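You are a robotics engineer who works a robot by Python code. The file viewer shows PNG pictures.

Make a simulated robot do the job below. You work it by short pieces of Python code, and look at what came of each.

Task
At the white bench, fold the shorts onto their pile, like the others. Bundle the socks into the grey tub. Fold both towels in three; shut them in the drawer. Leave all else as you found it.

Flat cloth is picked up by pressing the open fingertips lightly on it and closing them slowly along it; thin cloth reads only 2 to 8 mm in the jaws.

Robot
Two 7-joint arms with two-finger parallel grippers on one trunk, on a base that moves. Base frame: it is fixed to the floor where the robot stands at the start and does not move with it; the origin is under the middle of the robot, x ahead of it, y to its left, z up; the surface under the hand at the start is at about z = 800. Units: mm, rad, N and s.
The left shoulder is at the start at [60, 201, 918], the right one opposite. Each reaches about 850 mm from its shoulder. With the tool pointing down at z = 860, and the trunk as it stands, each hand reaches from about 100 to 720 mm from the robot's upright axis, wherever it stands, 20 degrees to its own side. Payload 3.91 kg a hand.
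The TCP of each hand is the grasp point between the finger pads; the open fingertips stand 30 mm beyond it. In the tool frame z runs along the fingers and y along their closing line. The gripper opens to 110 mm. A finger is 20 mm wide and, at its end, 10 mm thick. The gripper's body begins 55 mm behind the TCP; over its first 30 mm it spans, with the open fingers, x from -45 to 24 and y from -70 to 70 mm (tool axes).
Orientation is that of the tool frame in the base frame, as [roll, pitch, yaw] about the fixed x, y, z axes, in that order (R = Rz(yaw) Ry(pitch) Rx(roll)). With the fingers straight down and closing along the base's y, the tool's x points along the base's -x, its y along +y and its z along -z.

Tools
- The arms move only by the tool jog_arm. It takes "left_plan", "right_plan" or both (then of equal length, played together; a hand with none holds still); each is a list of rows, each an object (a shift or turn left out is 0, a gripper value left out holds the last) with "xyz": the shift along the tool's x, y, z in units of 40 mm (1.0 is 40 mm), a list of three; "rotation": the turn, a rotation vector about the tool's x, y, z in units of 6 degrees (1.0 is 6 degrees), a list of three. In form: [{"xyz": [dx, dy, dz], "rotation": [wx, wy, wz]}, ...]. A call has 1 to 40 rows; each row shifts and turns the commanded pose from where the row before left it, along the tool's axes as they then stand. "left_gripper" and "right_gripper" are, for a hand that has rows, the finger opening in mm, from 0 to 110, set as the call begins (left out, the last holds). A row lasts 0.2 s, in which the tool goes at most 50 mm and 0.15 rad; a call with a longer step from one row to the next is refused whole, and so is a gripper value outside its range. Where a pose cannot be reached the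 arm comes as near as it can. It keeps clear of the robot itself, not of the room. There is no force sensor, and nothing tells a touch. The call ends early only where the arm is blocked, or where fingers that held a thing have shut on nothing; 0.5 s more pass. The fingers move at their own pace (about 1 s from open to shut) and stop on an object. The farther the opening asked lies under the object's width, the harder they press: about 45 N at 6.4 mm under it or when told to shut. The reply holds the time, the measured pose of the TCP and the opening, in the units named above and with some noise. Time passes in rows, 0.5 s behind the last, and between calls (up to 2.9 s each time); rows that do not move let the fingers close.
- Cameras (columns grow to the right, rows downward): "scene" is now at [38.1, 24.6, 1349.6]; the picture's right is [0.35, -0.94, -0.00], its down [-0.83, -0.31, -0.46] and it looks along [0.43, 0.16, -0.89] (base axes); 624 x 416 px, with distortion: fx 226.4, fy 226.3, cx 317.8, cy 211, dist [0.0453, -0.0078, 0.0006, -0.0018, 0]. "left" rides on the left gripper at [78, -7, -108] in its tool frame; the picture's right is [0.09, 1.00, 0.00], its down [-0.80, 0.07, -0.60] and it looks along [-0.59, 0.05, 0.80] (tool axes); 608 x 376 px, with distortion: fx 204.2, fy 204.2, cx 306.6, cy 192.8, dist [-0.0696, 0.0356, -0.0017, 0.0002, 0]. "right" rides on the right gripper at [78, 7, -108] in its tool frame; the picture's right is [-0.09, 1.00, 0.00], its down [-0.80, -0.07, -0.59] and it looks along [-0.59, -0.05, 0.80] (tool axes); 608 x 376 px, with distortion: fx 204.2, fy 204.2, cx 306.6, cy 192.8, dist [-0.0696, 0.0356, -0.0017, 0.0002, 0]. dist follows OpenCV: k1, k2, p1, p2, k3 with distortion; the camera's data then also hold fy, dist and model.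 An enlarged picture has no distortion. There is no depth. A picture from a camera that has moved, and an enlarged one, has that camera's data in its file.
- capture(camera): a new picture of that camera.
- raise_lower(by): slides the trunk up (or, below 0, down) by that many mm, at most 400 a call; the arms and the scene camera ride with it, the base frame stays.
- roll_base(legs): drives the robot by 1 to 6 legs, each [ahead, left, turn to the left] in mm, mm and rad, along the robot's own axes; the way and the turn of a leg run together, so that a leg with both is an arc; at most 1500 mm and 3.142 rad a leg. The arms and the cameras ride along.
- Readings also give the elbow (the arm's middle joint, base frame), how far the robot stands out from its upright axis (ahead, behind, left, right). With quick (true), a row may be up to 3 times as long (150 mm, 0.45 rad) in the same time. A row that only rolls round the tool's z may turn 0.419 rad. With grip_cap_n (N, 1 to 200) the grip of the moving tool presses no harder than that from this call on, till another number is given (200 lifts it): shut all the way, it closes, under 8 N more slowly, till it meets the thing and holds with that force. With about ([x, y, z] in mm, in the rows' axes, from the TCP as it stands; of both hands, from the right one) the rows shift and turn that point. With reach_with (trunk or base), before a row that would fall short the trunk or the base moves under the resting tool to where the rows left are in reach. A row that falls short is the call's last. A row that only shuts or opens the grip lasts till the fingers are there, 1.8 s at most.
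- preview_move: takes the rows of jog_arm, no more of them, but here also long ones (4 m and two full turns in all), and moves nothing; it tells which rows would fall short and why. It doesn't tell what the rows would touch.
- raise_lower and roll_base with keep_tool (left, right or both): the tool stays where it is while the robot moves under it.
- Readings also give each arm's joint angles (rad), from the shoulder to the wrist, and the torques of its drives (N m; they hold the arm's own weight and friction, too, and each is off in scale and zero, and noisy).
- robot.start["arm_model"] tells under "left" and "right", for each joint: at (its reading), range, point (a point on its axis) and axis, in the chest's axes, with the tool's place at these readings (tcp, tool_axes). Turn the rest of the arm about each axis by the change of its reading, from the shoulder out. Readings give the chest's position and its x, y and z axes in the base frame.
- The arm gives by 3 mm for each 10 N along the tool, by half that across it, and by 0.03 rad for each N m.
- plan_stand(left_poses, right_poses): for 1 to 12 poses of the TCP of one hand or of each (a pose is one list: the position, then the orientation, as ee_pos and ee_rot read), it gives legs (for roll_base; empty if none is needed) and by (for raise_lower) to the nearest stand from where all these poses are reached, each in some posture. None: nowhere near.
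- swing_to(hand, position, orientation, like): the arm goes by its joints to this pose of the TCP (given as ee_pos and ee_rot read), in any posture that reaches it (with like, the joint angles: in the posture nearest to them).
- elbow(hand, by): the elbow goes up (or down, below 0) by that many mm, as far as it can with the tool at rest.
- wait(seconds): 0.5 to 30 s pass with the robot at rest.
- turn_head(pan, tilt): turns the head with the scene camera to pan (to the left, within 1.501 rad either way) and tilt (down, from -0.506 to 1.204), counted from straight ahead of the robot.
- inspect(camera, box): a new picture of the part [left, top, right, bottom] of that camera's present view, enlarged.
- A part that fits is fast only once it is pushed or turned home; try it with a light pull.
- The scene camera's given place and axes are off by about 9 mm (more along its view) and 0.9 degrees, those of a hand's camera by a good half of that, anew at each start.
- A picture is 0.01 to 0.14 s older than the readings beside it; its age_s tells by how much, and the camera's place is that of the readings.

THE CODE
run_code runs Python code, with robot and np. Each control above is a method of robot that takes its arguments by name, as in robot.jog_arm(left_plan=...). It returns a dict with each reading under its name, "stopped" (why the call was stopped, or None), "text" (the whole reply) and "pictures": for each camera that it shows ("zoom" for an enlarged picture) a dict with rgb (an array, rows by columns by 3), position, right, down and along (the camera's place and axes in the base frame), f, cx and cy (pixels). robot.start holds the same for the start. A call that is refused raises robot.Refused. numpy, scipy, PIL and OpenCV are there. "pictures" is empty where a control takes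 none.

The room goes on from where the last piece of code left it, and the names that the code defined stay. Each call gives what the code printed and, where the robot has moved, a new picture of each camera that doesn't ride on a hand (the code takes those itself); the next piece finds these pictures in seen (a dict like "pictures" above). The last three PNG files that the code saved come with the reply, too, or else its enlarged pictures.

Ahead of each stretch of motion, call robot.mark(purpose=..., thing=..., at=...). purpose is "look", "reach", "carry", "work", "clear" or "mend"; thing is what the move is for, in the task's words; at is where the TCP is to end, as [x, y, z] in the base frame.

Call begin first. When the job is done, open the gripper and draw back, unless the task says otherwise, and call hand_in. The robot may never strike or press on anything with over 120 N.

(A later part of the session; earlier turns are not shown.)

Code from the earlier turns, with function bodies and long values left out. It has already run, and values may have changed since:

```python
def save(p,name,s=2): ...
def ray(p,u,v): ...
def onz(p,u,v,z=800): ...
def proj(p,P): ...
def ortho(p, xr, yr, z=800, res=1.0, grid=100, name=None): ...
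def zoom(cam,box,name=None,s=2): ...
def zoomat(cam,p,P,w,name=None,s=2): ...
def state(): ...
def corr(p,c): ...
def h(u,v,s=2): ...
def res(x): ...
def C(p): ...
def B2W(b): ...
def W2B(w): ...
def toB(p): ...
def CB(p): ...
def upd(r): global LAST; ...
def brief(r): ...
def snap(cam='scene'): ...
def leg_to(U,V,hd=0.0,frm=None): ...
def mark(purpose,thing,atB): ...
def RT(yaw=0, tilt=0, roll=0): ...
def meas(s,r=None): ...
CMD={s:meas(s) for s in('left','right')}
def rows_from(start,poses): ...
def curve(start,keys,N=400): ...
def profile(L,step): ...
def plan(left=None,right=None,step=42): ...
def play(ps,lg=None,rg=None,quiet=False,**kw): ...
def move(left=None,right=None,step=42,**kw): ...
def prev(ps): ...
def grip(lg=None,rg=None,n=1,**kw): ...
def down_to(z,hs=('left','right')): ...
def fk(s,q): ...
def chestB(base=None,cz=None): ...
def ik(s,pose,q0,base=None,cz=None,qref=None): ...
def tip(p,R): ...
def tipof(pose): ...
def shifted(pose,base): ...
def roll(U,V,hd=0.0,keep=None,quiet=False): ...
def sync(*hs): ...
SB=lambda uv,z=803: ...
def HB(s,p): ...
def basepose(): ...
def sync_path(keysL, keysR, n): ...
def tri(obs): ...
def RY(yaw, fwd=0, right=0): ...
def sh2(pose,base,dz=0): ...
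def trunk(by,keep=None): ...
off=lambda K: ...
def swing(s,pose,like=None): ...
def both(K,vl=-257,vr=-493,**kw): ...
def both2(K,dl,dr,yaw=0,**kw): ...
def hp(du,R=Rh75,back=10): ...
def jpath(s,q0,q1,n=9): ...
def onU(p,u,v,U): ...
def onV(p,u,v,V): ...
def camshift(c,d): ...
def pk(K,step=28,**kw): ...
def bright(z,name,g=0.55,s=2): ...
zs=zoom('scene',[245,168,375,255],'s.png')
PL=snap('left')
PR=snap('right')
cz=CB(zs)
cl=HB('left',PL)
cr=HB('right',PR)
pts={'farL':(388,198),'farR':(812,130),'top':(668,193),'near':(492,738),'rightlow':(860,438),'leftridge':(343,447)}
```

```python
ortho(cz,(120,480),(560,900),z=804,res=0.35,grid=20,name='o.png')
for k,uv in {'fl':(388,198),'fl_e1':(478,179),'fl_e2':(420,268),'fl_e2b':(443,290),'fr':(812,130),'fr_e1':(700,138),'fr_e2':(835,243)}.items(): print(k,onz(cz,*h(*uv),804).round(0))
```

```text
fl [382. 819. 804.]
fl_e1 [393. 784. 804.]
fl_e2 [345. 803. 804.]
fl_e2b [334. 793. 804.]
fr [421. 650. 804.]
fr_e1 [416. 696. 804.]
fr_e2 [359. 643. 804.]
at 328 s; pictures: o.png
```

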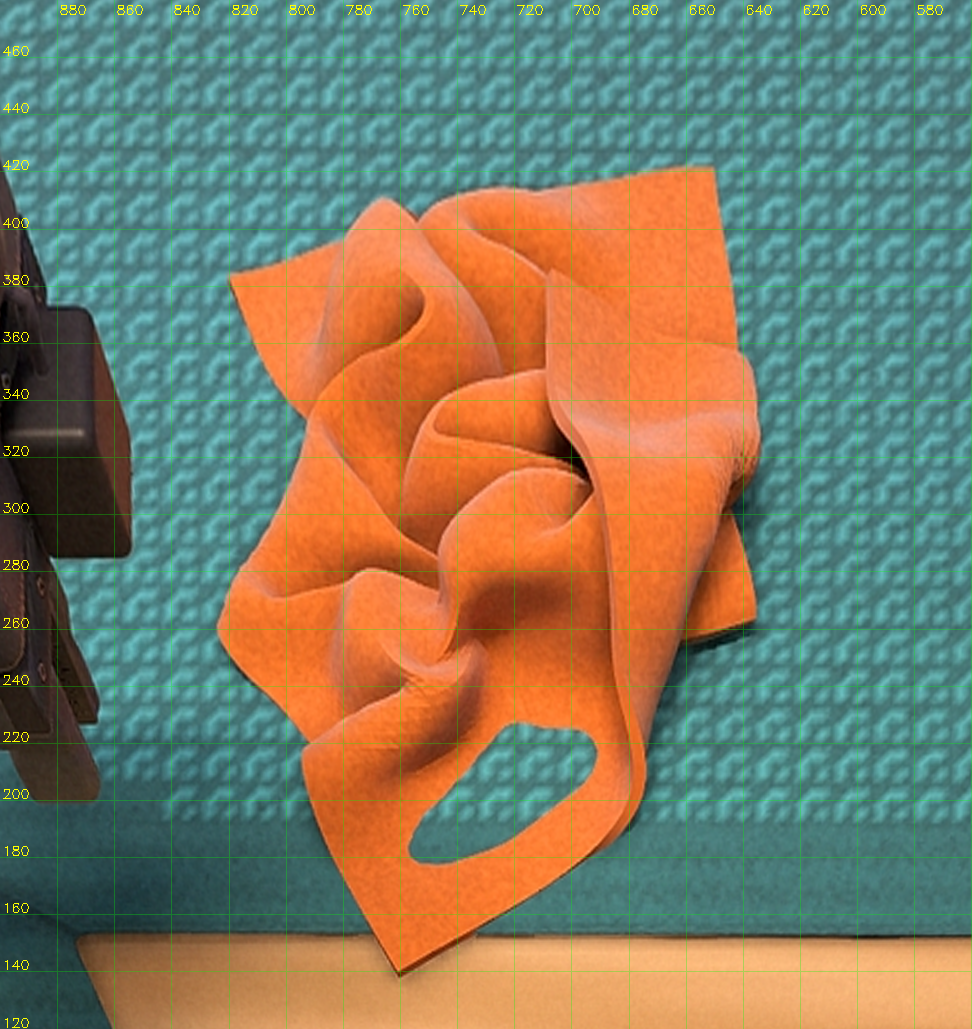

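```python
mark('reach','orange towel: the two far corners',(371,797,880))
r=roll(-232,718,0.0); sync()
RLo=RT(-90+16); RRo=RT(90+6)
ps=plan(left=[tip((330,830,905),RLo),tip((371,799,862),RLo)],right=[tip((370,600,905),RT(85)),tip((401,667,862),RRo)],step=40)
prev(ps)
print(CMD)
```

```text
base [-2.31339e+02  7.18174e+02  4.00000e-03] stopped None t 329.8 [570.0, 290.0, 390.0, 390.0]
left [199.8 878.7 929.1] err [ 0.8 -2.   0.6]
right [280.5 480.  949.7] err [-1.  -2.4  0.6]
every row is in reach
{'left': (array([199.84526521, 878.71344588, 928.3       ]), array([[-5.38847584e-03,  9.99985300e-01,  6.03421915e-04],
       [ 9.99983482e-01,  5.38967096e-03, -1.99677577e-03],
       [-1.99999867e-03,  5.92652370e-04, -9.99997824e-01]])), 'right': (array([280.52251539, 479.96601792, 948.9       ]), array([[-7.04713201e-01, -7.09491386e-01,  1.12997496e-03],
       [-7.09492286e-01,  7.04712308e-01, -1.12236354e-03],
       [ 1.08420217e-19, -1.59265292e-03, -9.99998732e-01]]))}
at 330 s; pictures: scene
```

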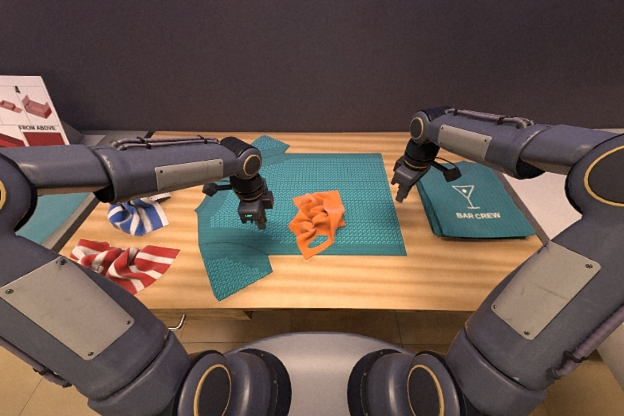

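```python
r=play(ps,lg=44,rg=46)
PL=snap('left'); PR=snap('right'); save(PL,'l.png'); save(PR,'r.png')
cl=HB('left',PL); cr=HB('right',PR)
P=snap('scene'); zs=zoom('scene',[255,170,385,257],'s.png')
```

```text
left [371.3 799.8 893.8] err [0.3 0.8 1.8] rot [-0.   0.  -0.1] w 44.2 elb [ 107.  951. 1180.] tq [-6.79, -22.29, 4.99, -6.82]
right [401.2 667.1 892.9] err [0.2 0.1 0.9] rot [0.1 0.  0.1] w 45.9 elb [ 129.  515. 1147.] tq [-5.76, -17.07, 3.91, -6.16]
t 332.8 chest z 990.9
at 333 s; pictures: scene, l.png, r.png, s.png
```

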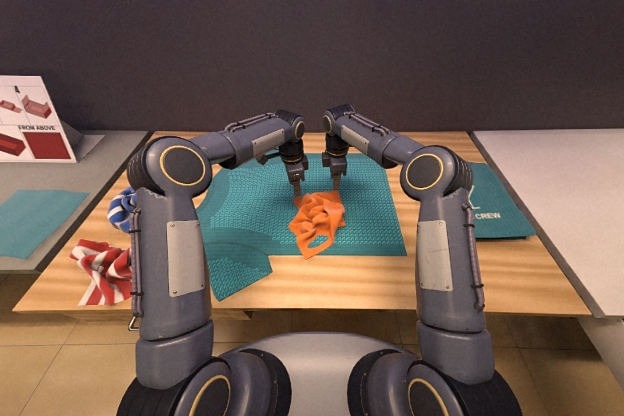

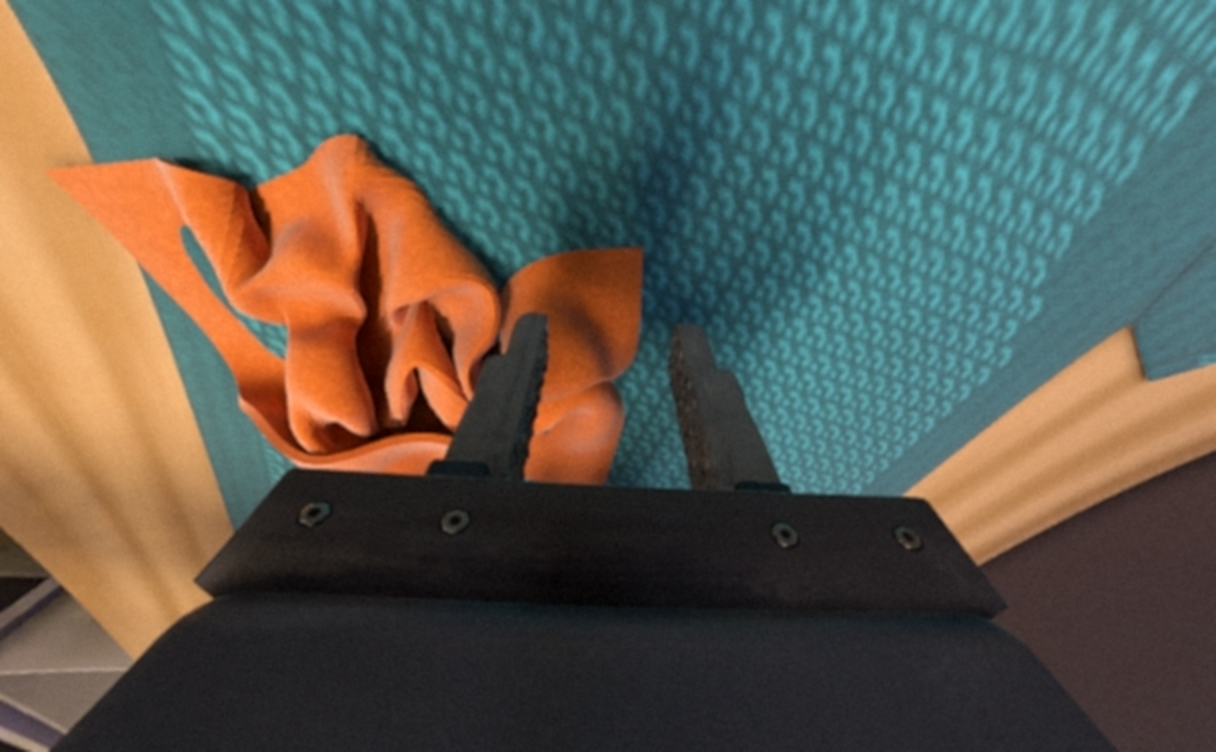

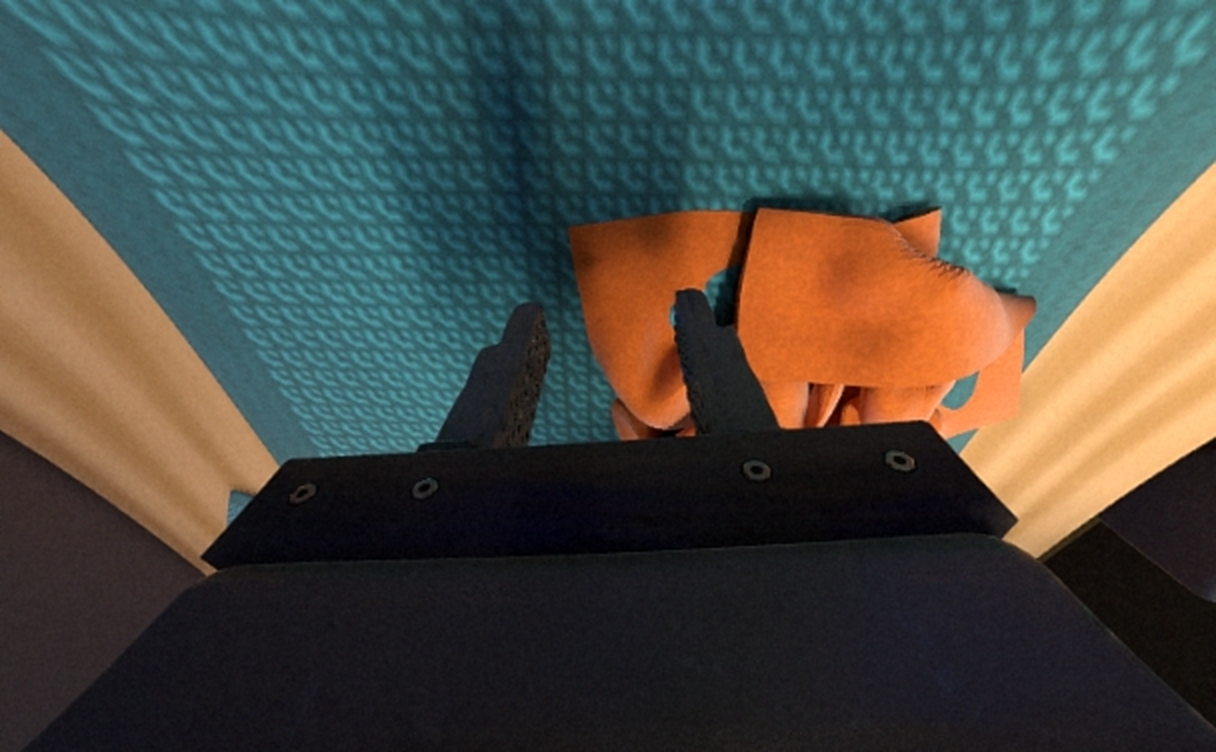

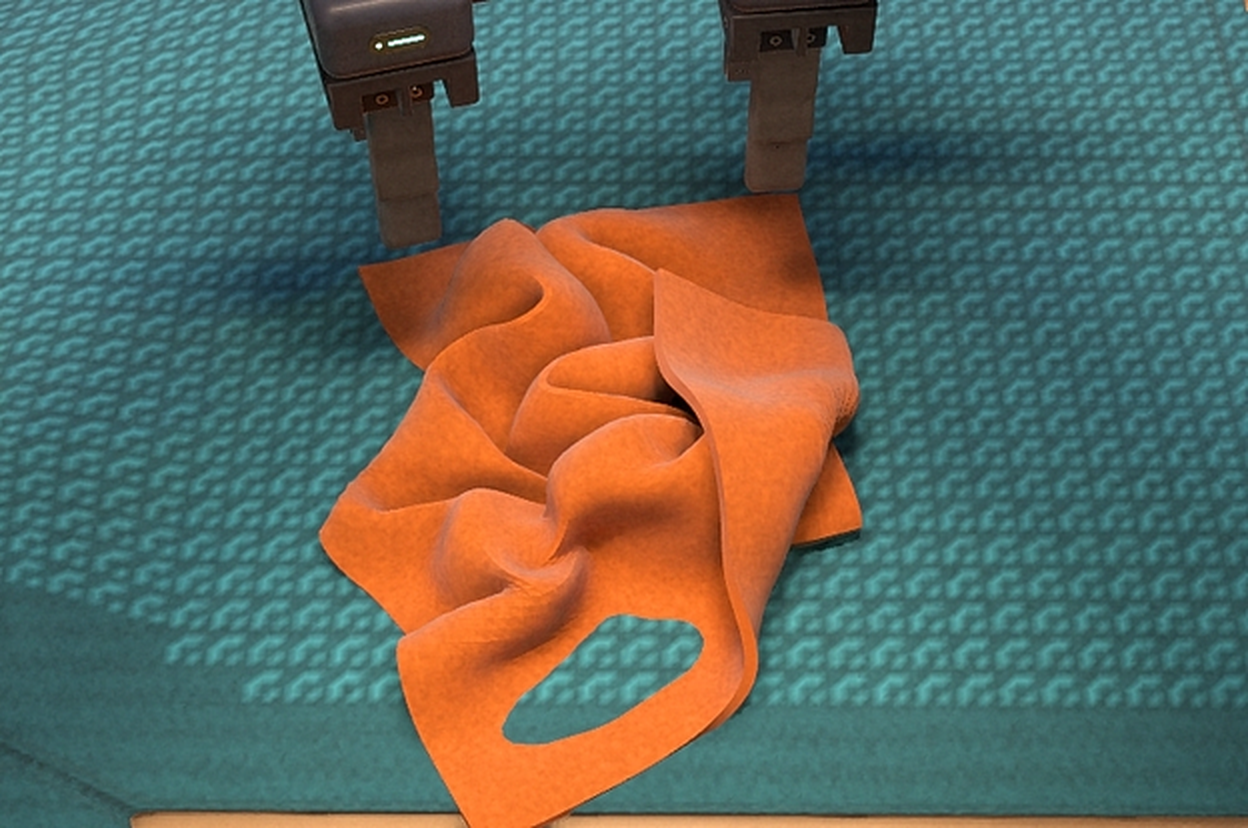

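```python
cz=CB(zs)
print('FL',tri([(cz,h(359,266)),(cl,h(643,248))]), onz(cl,*h(643,248),804).round(1), onz(cl,*h(640,340),804).round(1), onz(cl,*h(560,253),804).round(1))
print('FR',tri([(cz,h(797,194)),(cr,h(569,227))]), onz(cr,*h(569,227),804).round(1), onz(cr,*h(585,330),804).round(1), onz(cr,*h(690,211),804).round(1))
print('flap',tri([(cz,h(657,270)),(cr,h(763,382))]))
z1=zoom('scene',[0,60,150,300],'s1.png')
```

```text
FL (array([378.7, 819.3, 808.8]), [0.7, 0.7]) [379.1 818.6 804. ] [396.7 772.8 804. ] [343.8 802.8 804. ]
FR (array([420.6, 650.5, 804.7]), [0.2, 0.2]) [420.7 650.9 804. ] [415.  704.5 804. ] [366.1 643.1 804. ]
flap (array([335.4, 704. , 854.1]), [2.7, 2.7])
at 333 s; pictures: s1.png
```

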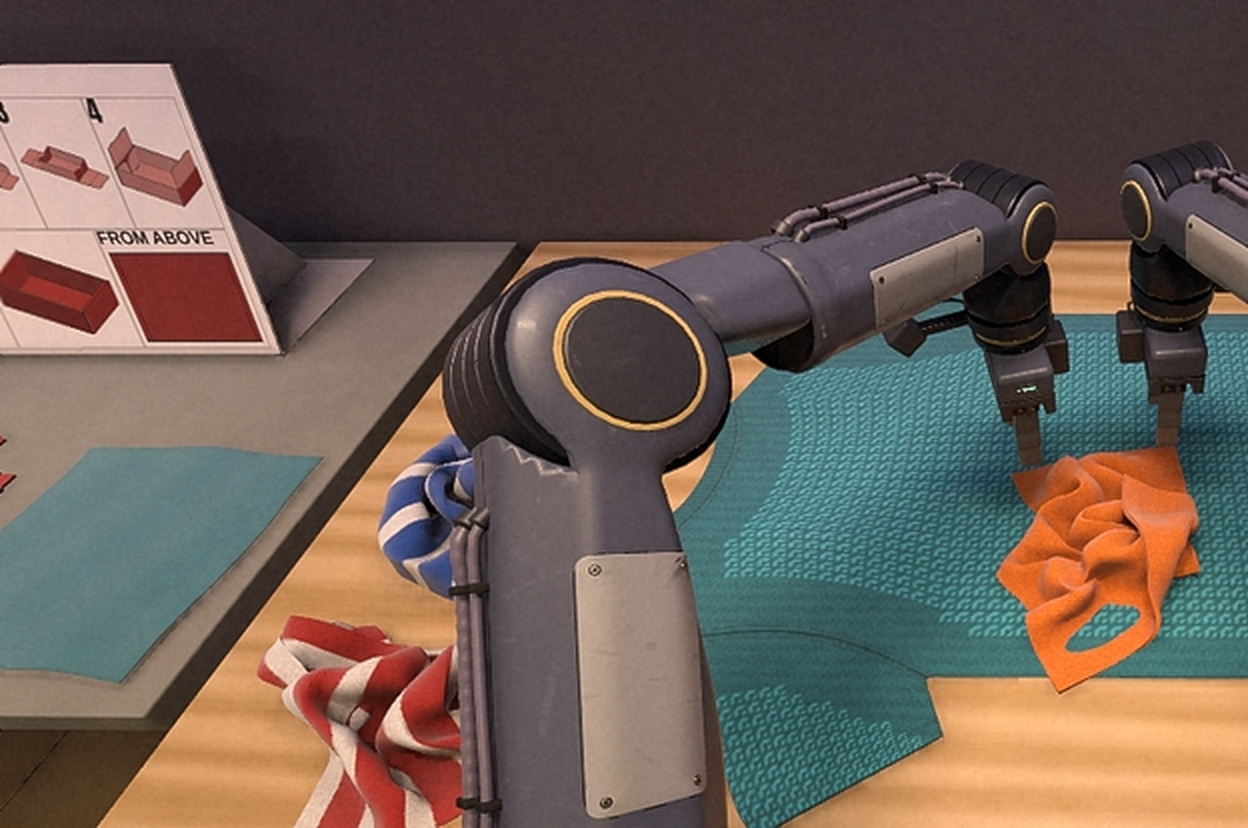

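```python
mark('reach','orange towel: the two far corners',(371,797,831))
RLo=RT(-90+19)
r=move(left=[tip((370.5,796.5,815),RLo),tip((370.5,796.5,801),RLo)],right=[tip((401.5,668,815),RRo),tip((401.5,668,801),RRo)],step=25)
PL=snap('left'); PR=snap('right'); save(PL,'l.png'); save(PR,'r.png')
```

```text
left [370.  797.5 834.2] err [-0.5  1.   3.2] rot [-0.   0.1 -0.1] w 44.2 elb [ 120.  947. 1158.] tq [-6.11, -19.88, 4.14, -5.73]
right [401.8 667.7 833.7] err [ 0.3 -0.3  2.7] rot [0.1 0.1 0.1] w 45.9 elb [ 140.  516. 1124.] tq [-5.39, -14.25, 4.05, -5.51]
t 334.3 chest z 991.0
at 334 s; pictures: scene, l.png, r.png
```

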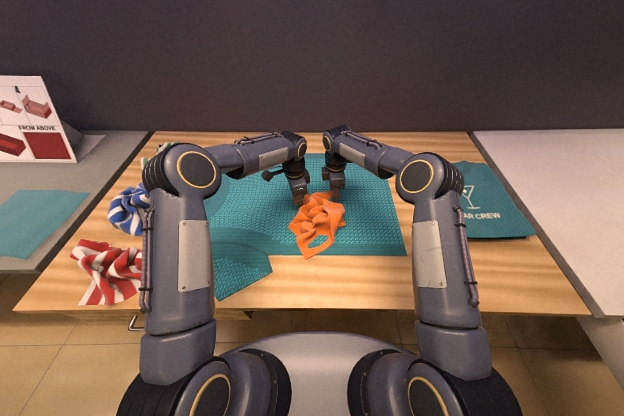

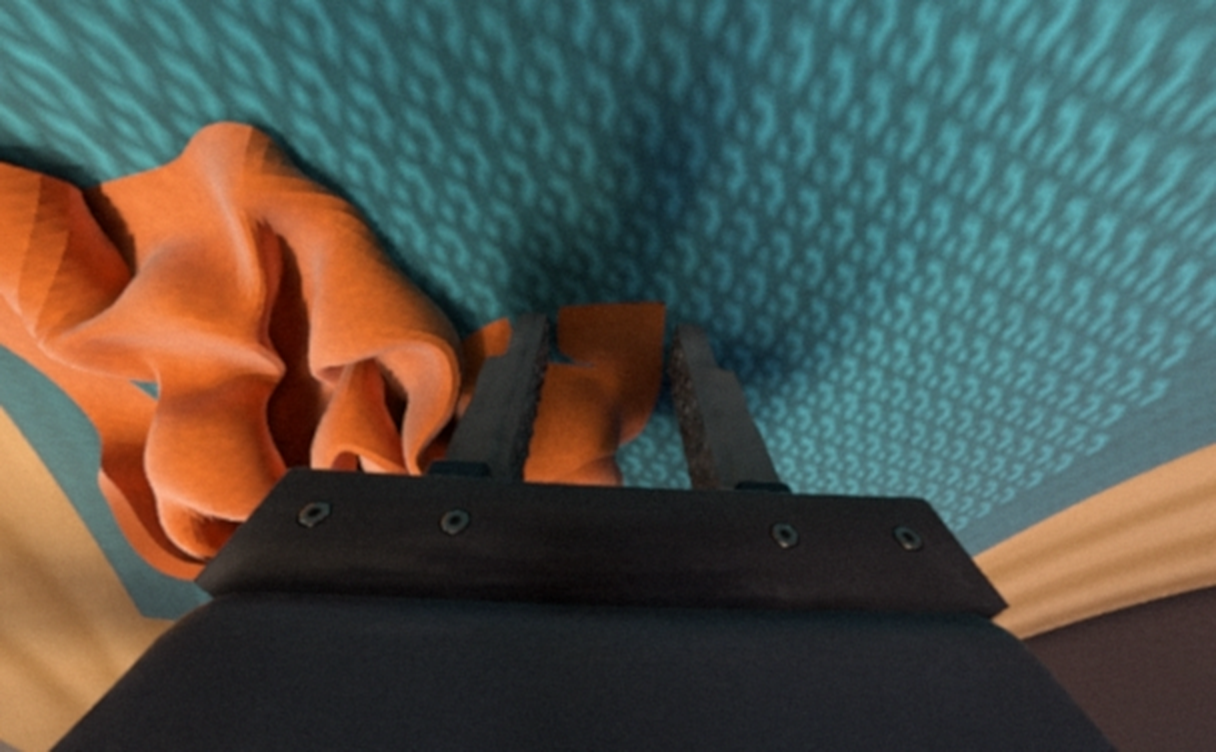

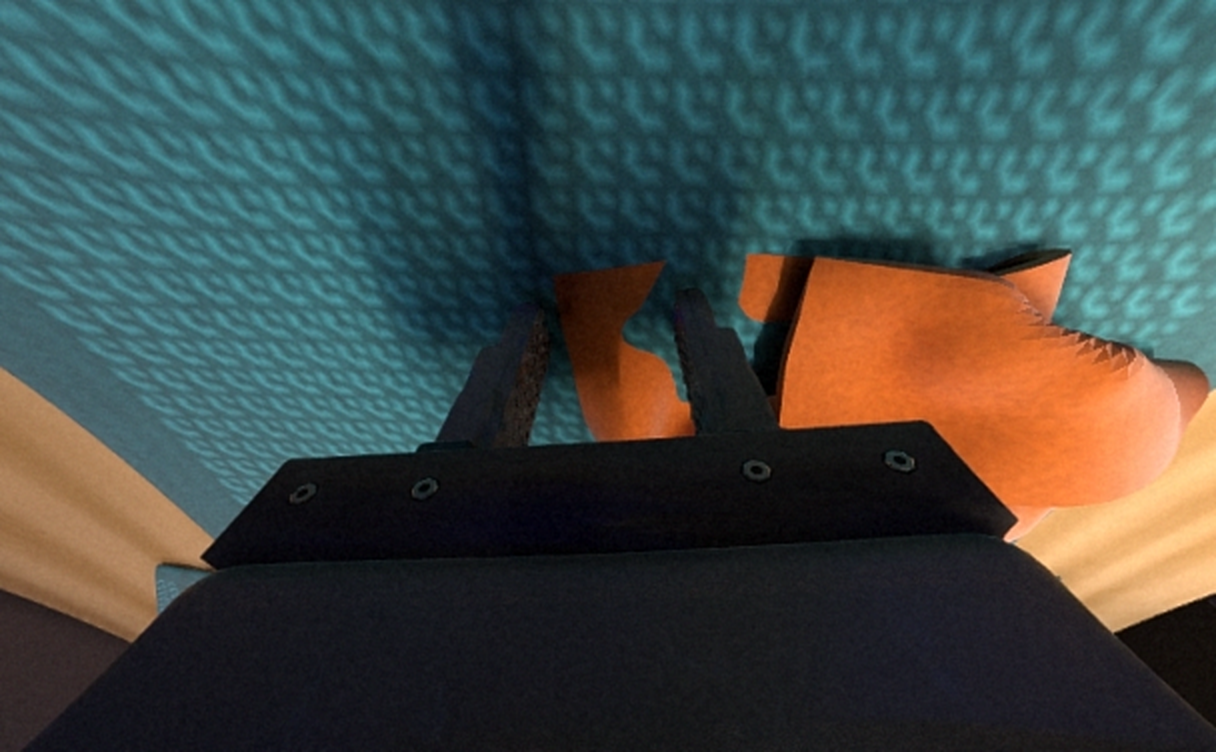

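```python
r=grip(0,0,n=2,grip_cap_n=7.9)
r=grip(0,0,n=1,grip_cap_n=22)
PL=snap('left'); PR=snap('right'); zoom('left',[220,110,400,230],'l.png'); zoom('right',[215,95,395,215],'r.png')
```

```text
left [370.  797.8 833.6] err [-0.5  1.3  2.6] rot [-0.1  0.  -0.1] w 5.4 elb [ 121.  948. 1158.] tq [-6.53, -21.14, 4.44, -5.18]
right [401.6 668.  833.7] err [0.1 0.  2.7] rot [-0.2 -0.1  0. ] w 9.2 elb [ 140.  517. 1125.] tq [-4.87, -14.49, 3.41, -4.73]
t 337.6 chest z 990.9
left [369.8 797.1 833.6] err [-0.7  0.6  2.6] rot [-0.3  0.2 -0.1] w 4.8 elb [ 121.  947. 1158.] tq [-6.57, -21.41, 4.49, -5.43]
right [401.8 668.2 833.8] err [0.3 0.2 2.8] rot [-0.2 -0.1 -0.1] w 4.4 elb [ 140.  517. 1125.] tq [-5.48, -14.69, 3.09, -4.03]
t 338.6 chest z 990.9
at 339 s; pictures: scene, l.png, r.png
```

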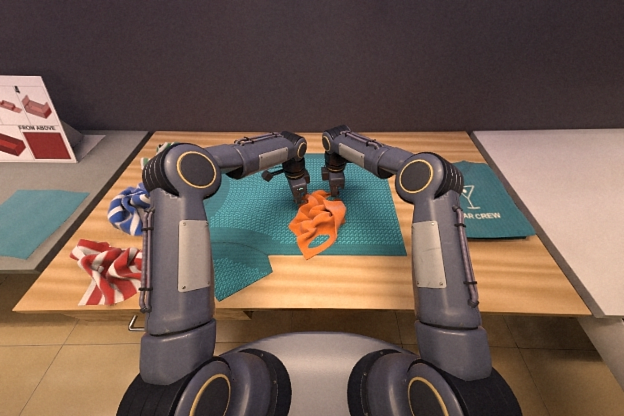

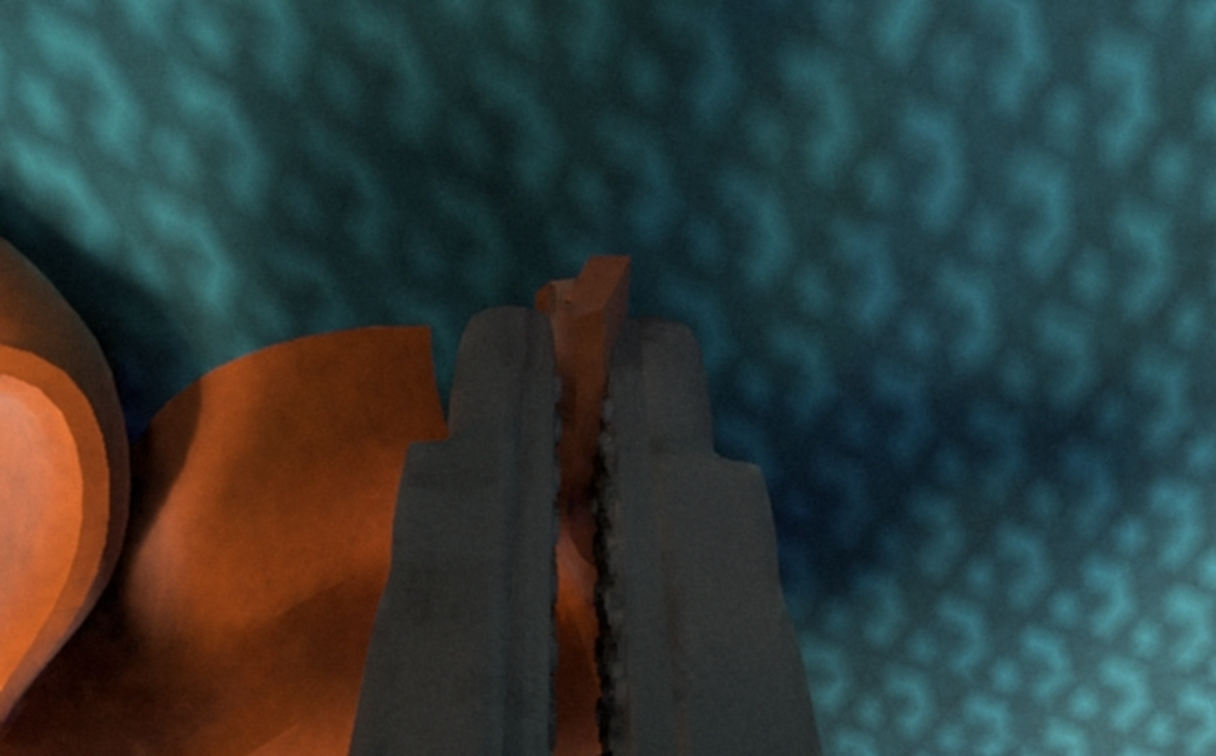

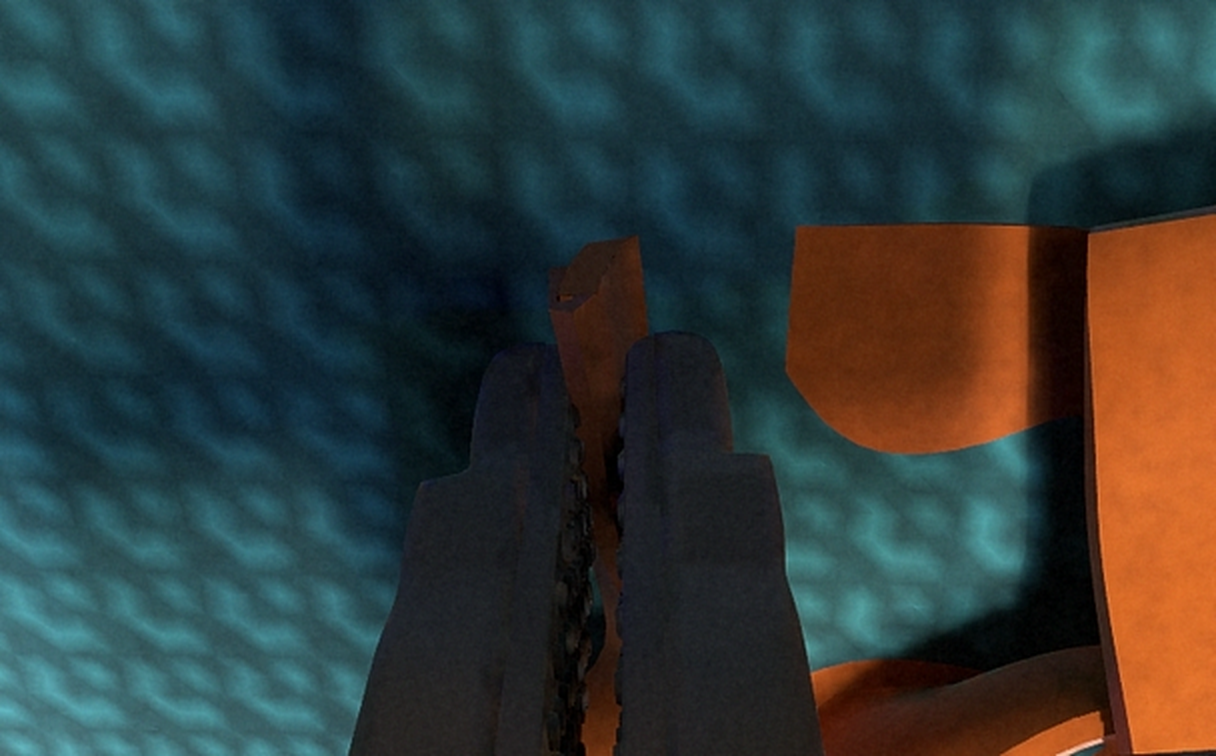

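```python
mark('carry','orange towel: lift it open by two corners',(350,818,1130))
ps=plan(left=[tip((370,798,830),RT(-90+16)),tip((362,812,890),RY(-84,4)),tip((350,818,965),RY(-90,12))],
        right=[tip((399,665,830),RT(95)),tip((378,638,890),RY(92,4)),tip((350,618,965),RY(90,12))],step=30)
prev(ps)
r=play(ps)
P=snap('scene'); zs=zoom('scene',[225,120,405,240],'s.png')
```

```text
every row is in reach
left [342.9 818.6 995.9] err [-0.8  0.6  1.6] rot [-0.2  0.2 -0.1] w 4.4 elb [  41.  988. 1245.] tq [-5.81, -18.25, 5.18, -7.55]
right [343.4 617.7 995.5] err [-0.3 -0.3  1.2] rot [-0.1  0.2 -0. ] w 4.4 elb [  40.  451. 1247.] tq [-5.08, -13.0, 4.31, -7.27]
t 340.9 chest z 991.4
at 341 s; pictures: scene, s.png
```

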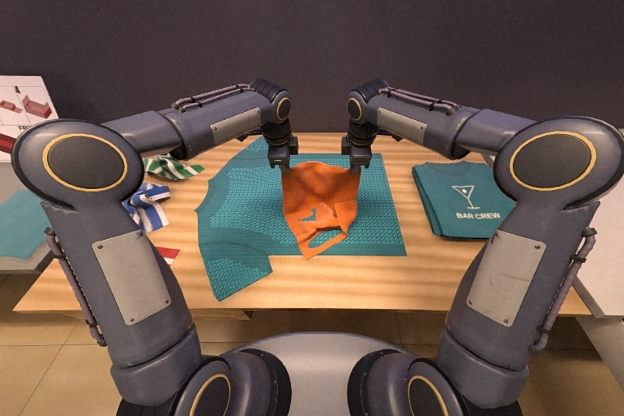

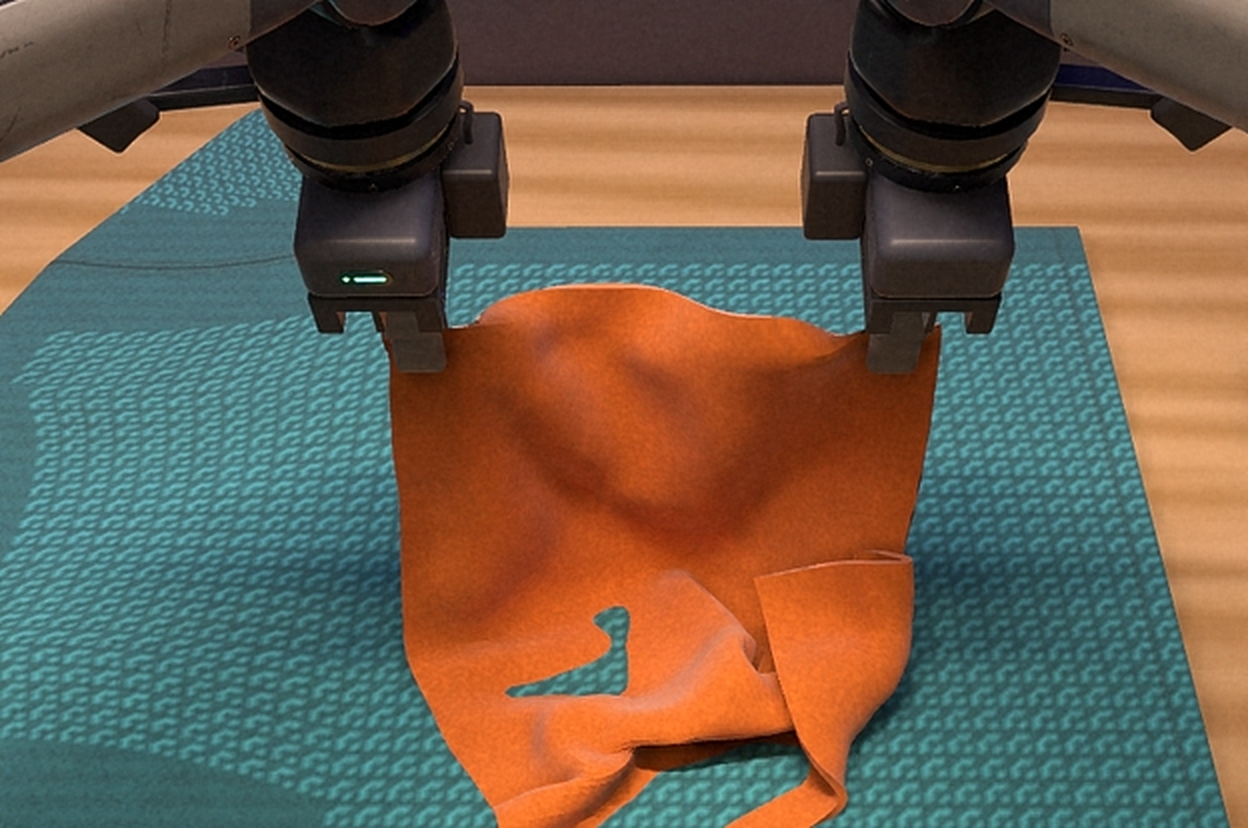

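```python
mark('carry','orange towel: lift it open by two corners',(385,832,1290))
r=trunk(148)
ps=plan(left=[tip((375,826,1190),RY(-90,22)),tip((400,832,1262),RY(-90,30))],
        right=[tip((375,610,1190),RY(90,22)),tip((400,604,1262),RY(90,30))],step=32)
prev(ps)
r=play(ps)
P=snap('scene'); save(P,'s.png')
```

```text
chest z 1138.4 None
every row is in reach
left [ 384.4  831.4 1289.4] err [-0.6 -0.6  1.4] rot [ 0.2 -0.1 -0.1] w 4.4 elb [   9.  982. 1417.] tq [-5.48, -18.18, 4.4, -7.75]
right [ 384.2  603.7 1289.8] err [-0.8 -0.3  1.8] rot [ 0.4 -0.4  0.2] w 4.4 elb [   7.  454. 1419.] tq [-4.34, -12.04, 4.0, -7.03]
t 345.6 chest z 1138.4
at 346 s; pictures: scene, s.png
```

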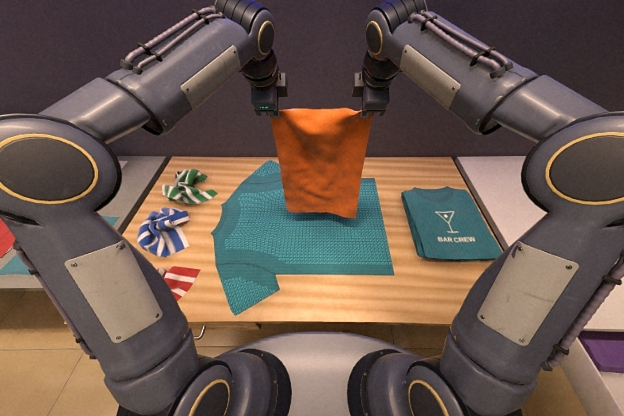

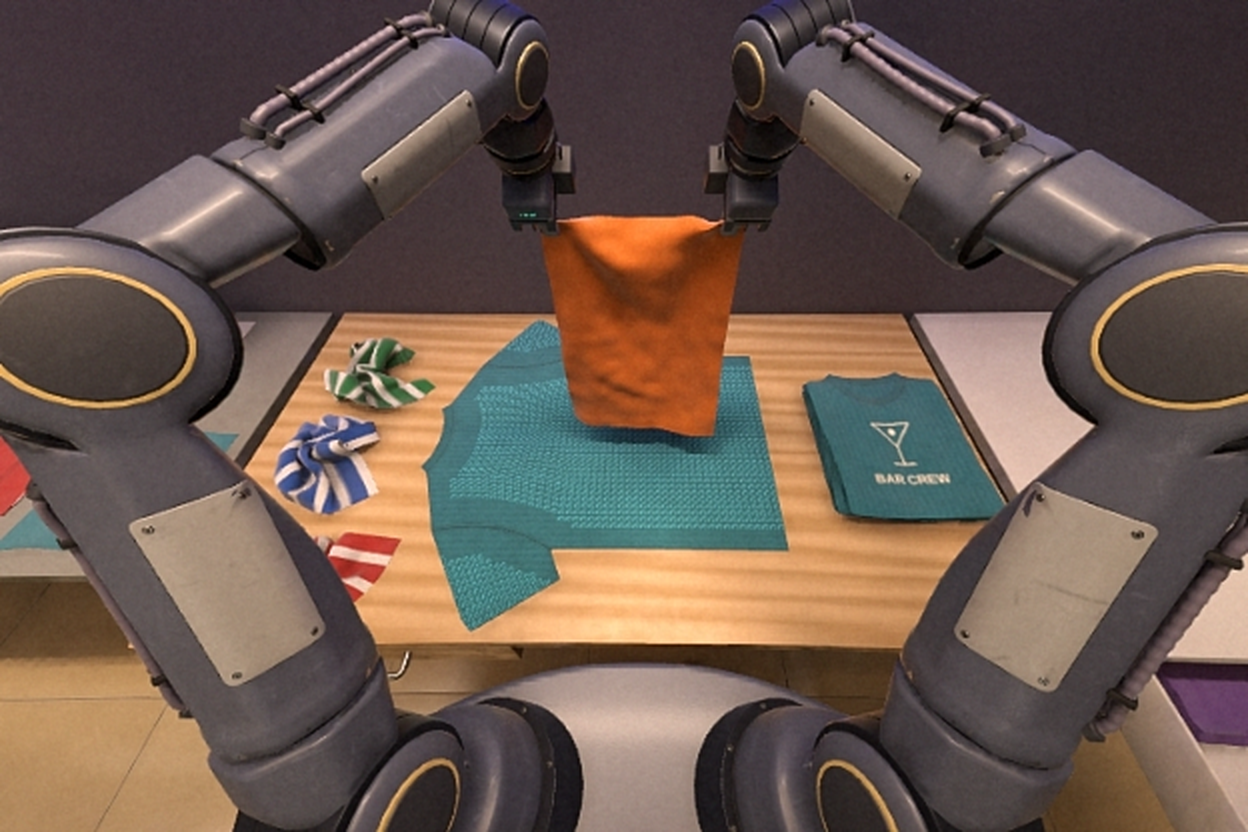

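```python
zs=zoom('scene',[225,95,415,225],'s.png'); cz=CB(zs)
PL=snap('left'); PR=snap('right'); save(PL,'l.png'); save(PR,'r.png')
cs=CB(P)
for U in (390,400,410):
    print(U,[onU(cs,*h(*uv),U).round(0) for uv in [(586,425),(713,436),(541,235),(744,235)]])
```

```text
390 [array([390., 827., 858.]), array([390., 570., 822.]), array([ 390.,  845., 1258.]), array([ 390.,  584., 1257.])]
400 [array([400., 829., 845.]), array([400., 567., 808.]), array([ 400.,  848., 1253.]), array([ 400.,  582., 1252.])]
410 [array([410., 831., 832.]), array([410., 564., 794.]), array([ 410.,  850., 1247.]), array([ 410.,  579., 1246.])]
at 350 s; pictures: s.png, l.png, r.png
```

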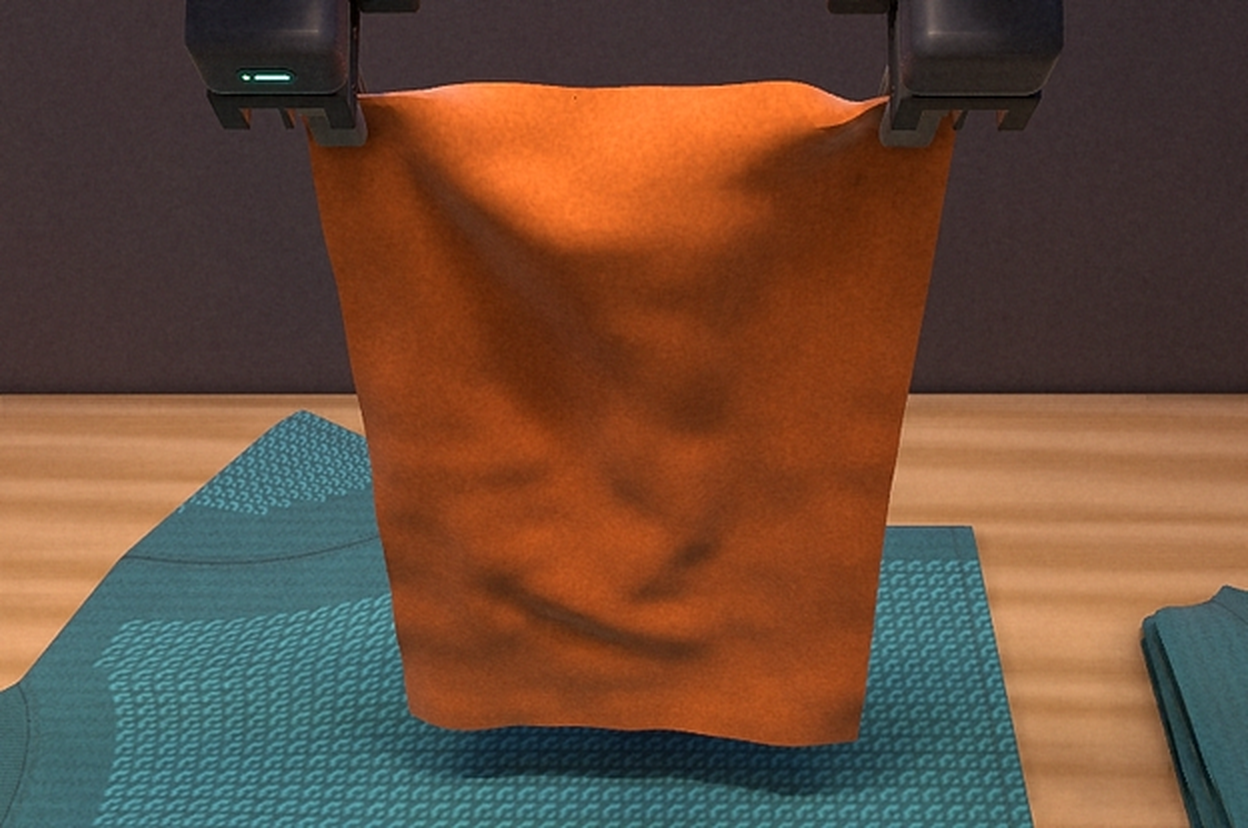

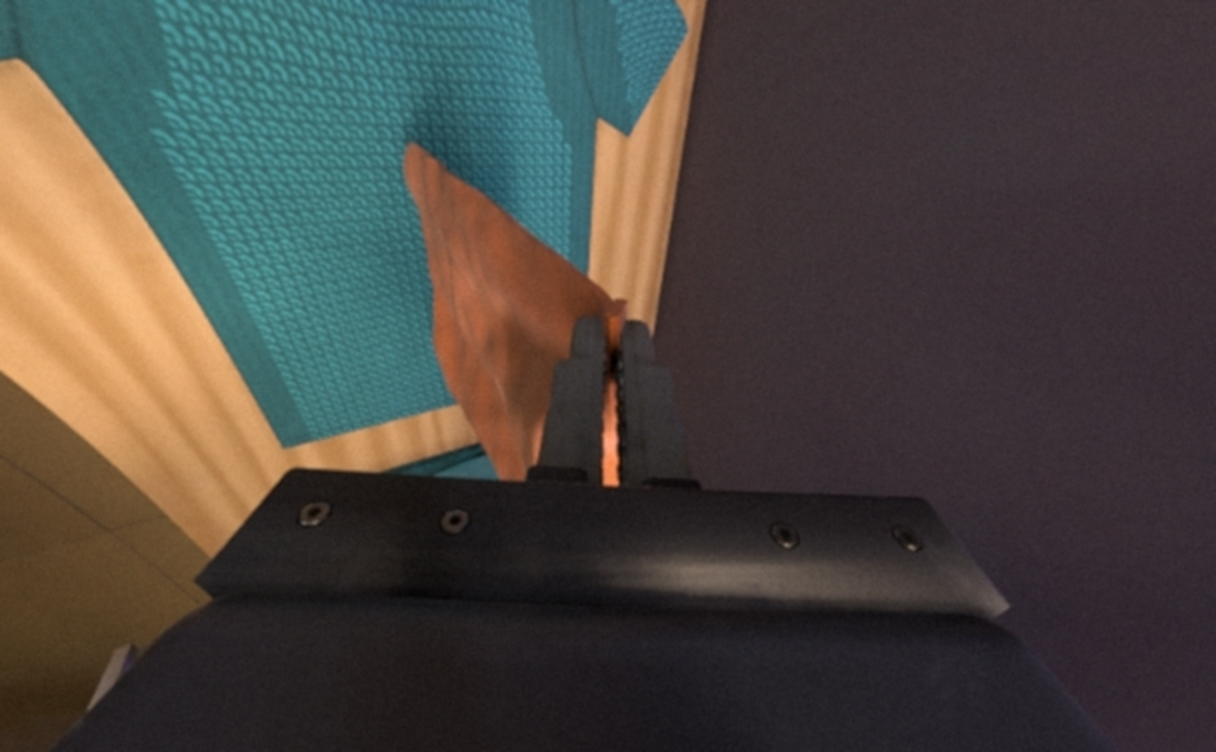

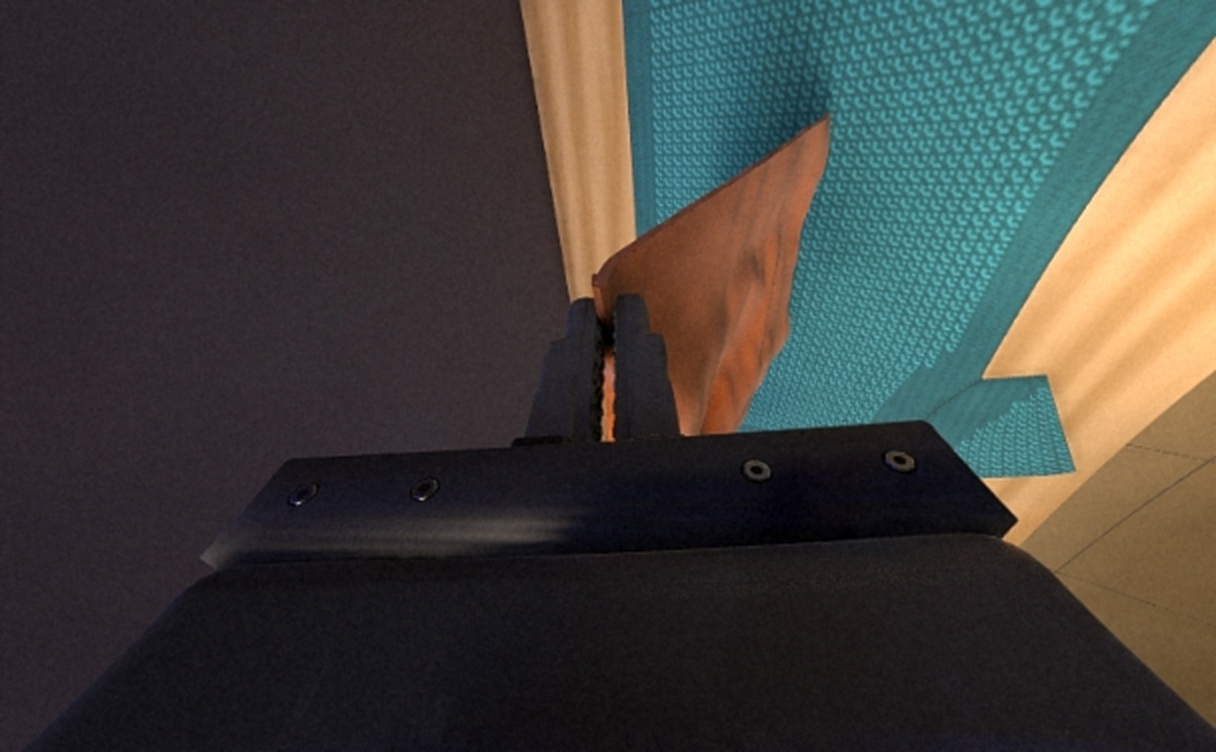

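```python
cl=HB('left',PL); cr=HB('right',PR)
print('BL',tri([(cz,h(411,712)),(cl,h(413,143))]))
print('BR',tri([(cz,h(860,740)),(cr,h(828,117))]))
print('TL',tri([(cz,h(308,140)),(cl,h(612,300))]))
print('TR',tri([(cz,h(952,140)),(cr,h(598,275))]))
```

```text
BL (array([388.9, 849. , 891.4]), [2.9, 2.9])
BR (array([382.4, 576.4, 875.8]), [1.9, 1.9])
TL (array([ 401.4,  845.7, 1254.8]), [2.5, 2.5])
TR (array([ 401.4,  585.9, 1256.2]), [5.5, 5.5])
at 350 s; pictures: none, as the robot has not moved
```

```python
mark('carry','orange towel to the white bench',(385,-736,1290))
b=basepose(); print(b)
def legs_to(pts,b):
    out=[]; u,v,hd=b
    for U,V in pts:
        d=np.array([U-u,V-v]); c,s=np.cos(hd),np.sin(hd)
        out.append([float(c*d[0]+s*d[1]),float(-s*d[0]+c*d[1]),0.0]); u,v=U,V
    return out
L=legs_to([(-548,250),(-548,-810),(-238,-850)],b); print(L)
r=robot.roll_base(legs=L); upd(r); sync()
print(r['stopped'], basepose(), r['left_width'], r['right_width'])
P=snap('scene'); save(P,'s.png')
```

```text
[-2.30829561e+02  7.18180536e+02  4.18483949e-03]
[[-319.12691608795757, -466.8491326648841, 0.0], [-4.435916913151661, -1059.990718186315, 0.0], [309.8298924162562, -41.296946198612844, 0.0]]
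None [-2.33578112e+02 -8.43296366e+02  9.18483949e-03] 4.4 4.4
at 360 s; pictures: scene, s.png
```

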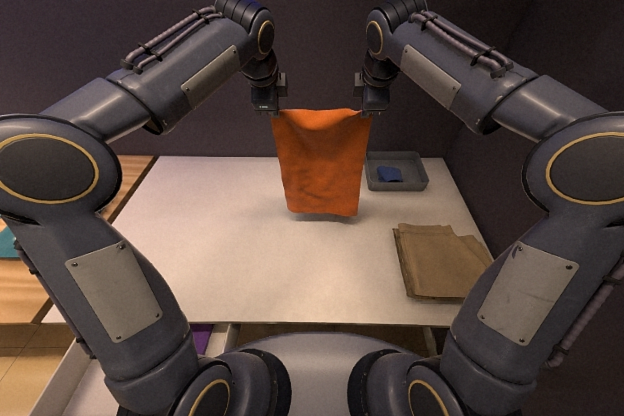

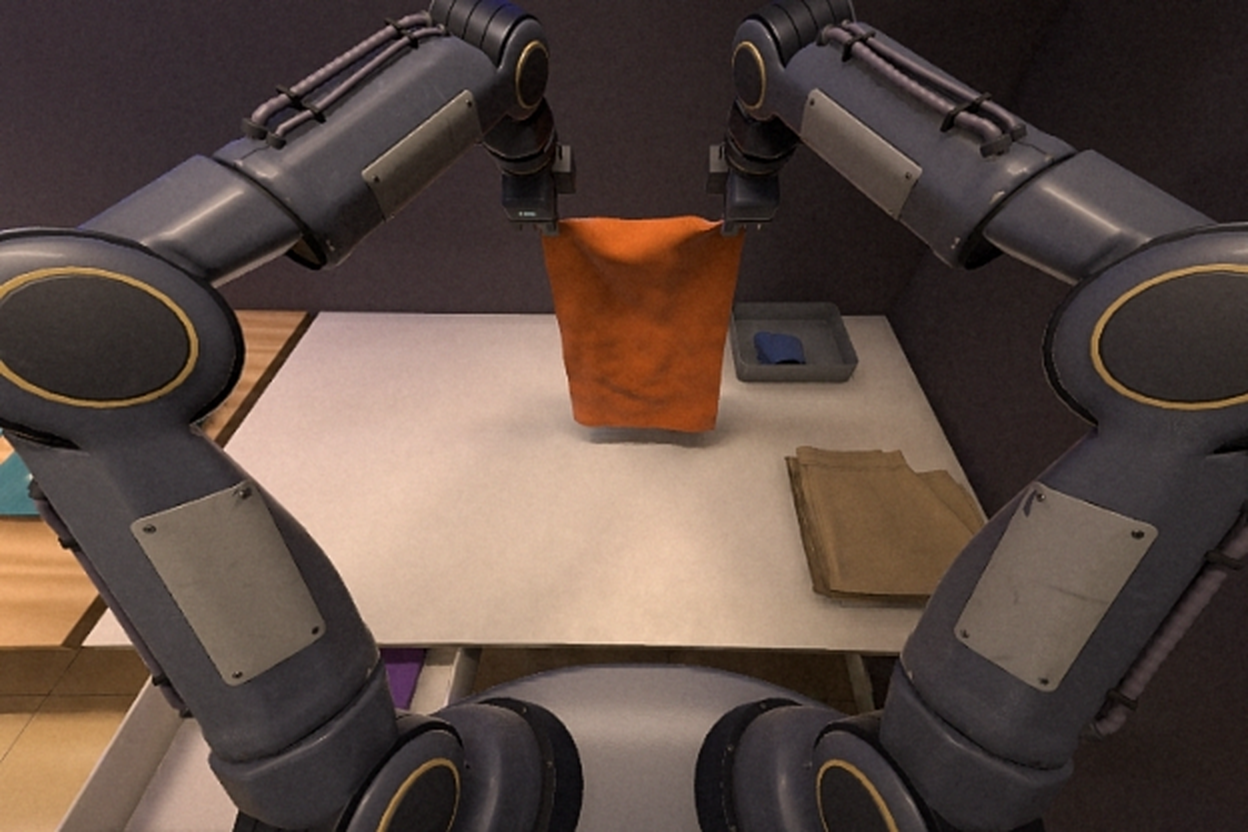

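```python
zs=zoom('scene',[270,165,380,238],'s.png'); cz=CB(zs)
PL=snap('left'); PR=snap('right')
zl=zoom('left',[170,45,320,138],'l.png'); zr=zoom('right',[300,35,450,128],'r.png')
print(CMD['left'][0],CMD['right'][0])
VLo,VRo=-721,-954
def bplan(K,vl,vr,step=42):
    return plan(left=[tip((u,vl,z),RY(-90,l)) for u,z,l in K],right=[tip((u,vr,z),RY(90,l)) for u,z,l in K],step=step)
K=[(445,1240,34),(455,1210,35),(418,1168,33),(323,1085,28),(213,985,18),(130,912,8)]
ps=bplan(K,VLo,VRo,step=32); prev(ps)
```

```text
[ 381.40935595 -725.77386506 1288.3       ] [ 382.45692556 -953.92301057 1288.6       ]
every row is in reach
at 364 s; pictures: scene, s.png, l.png, r.png
```

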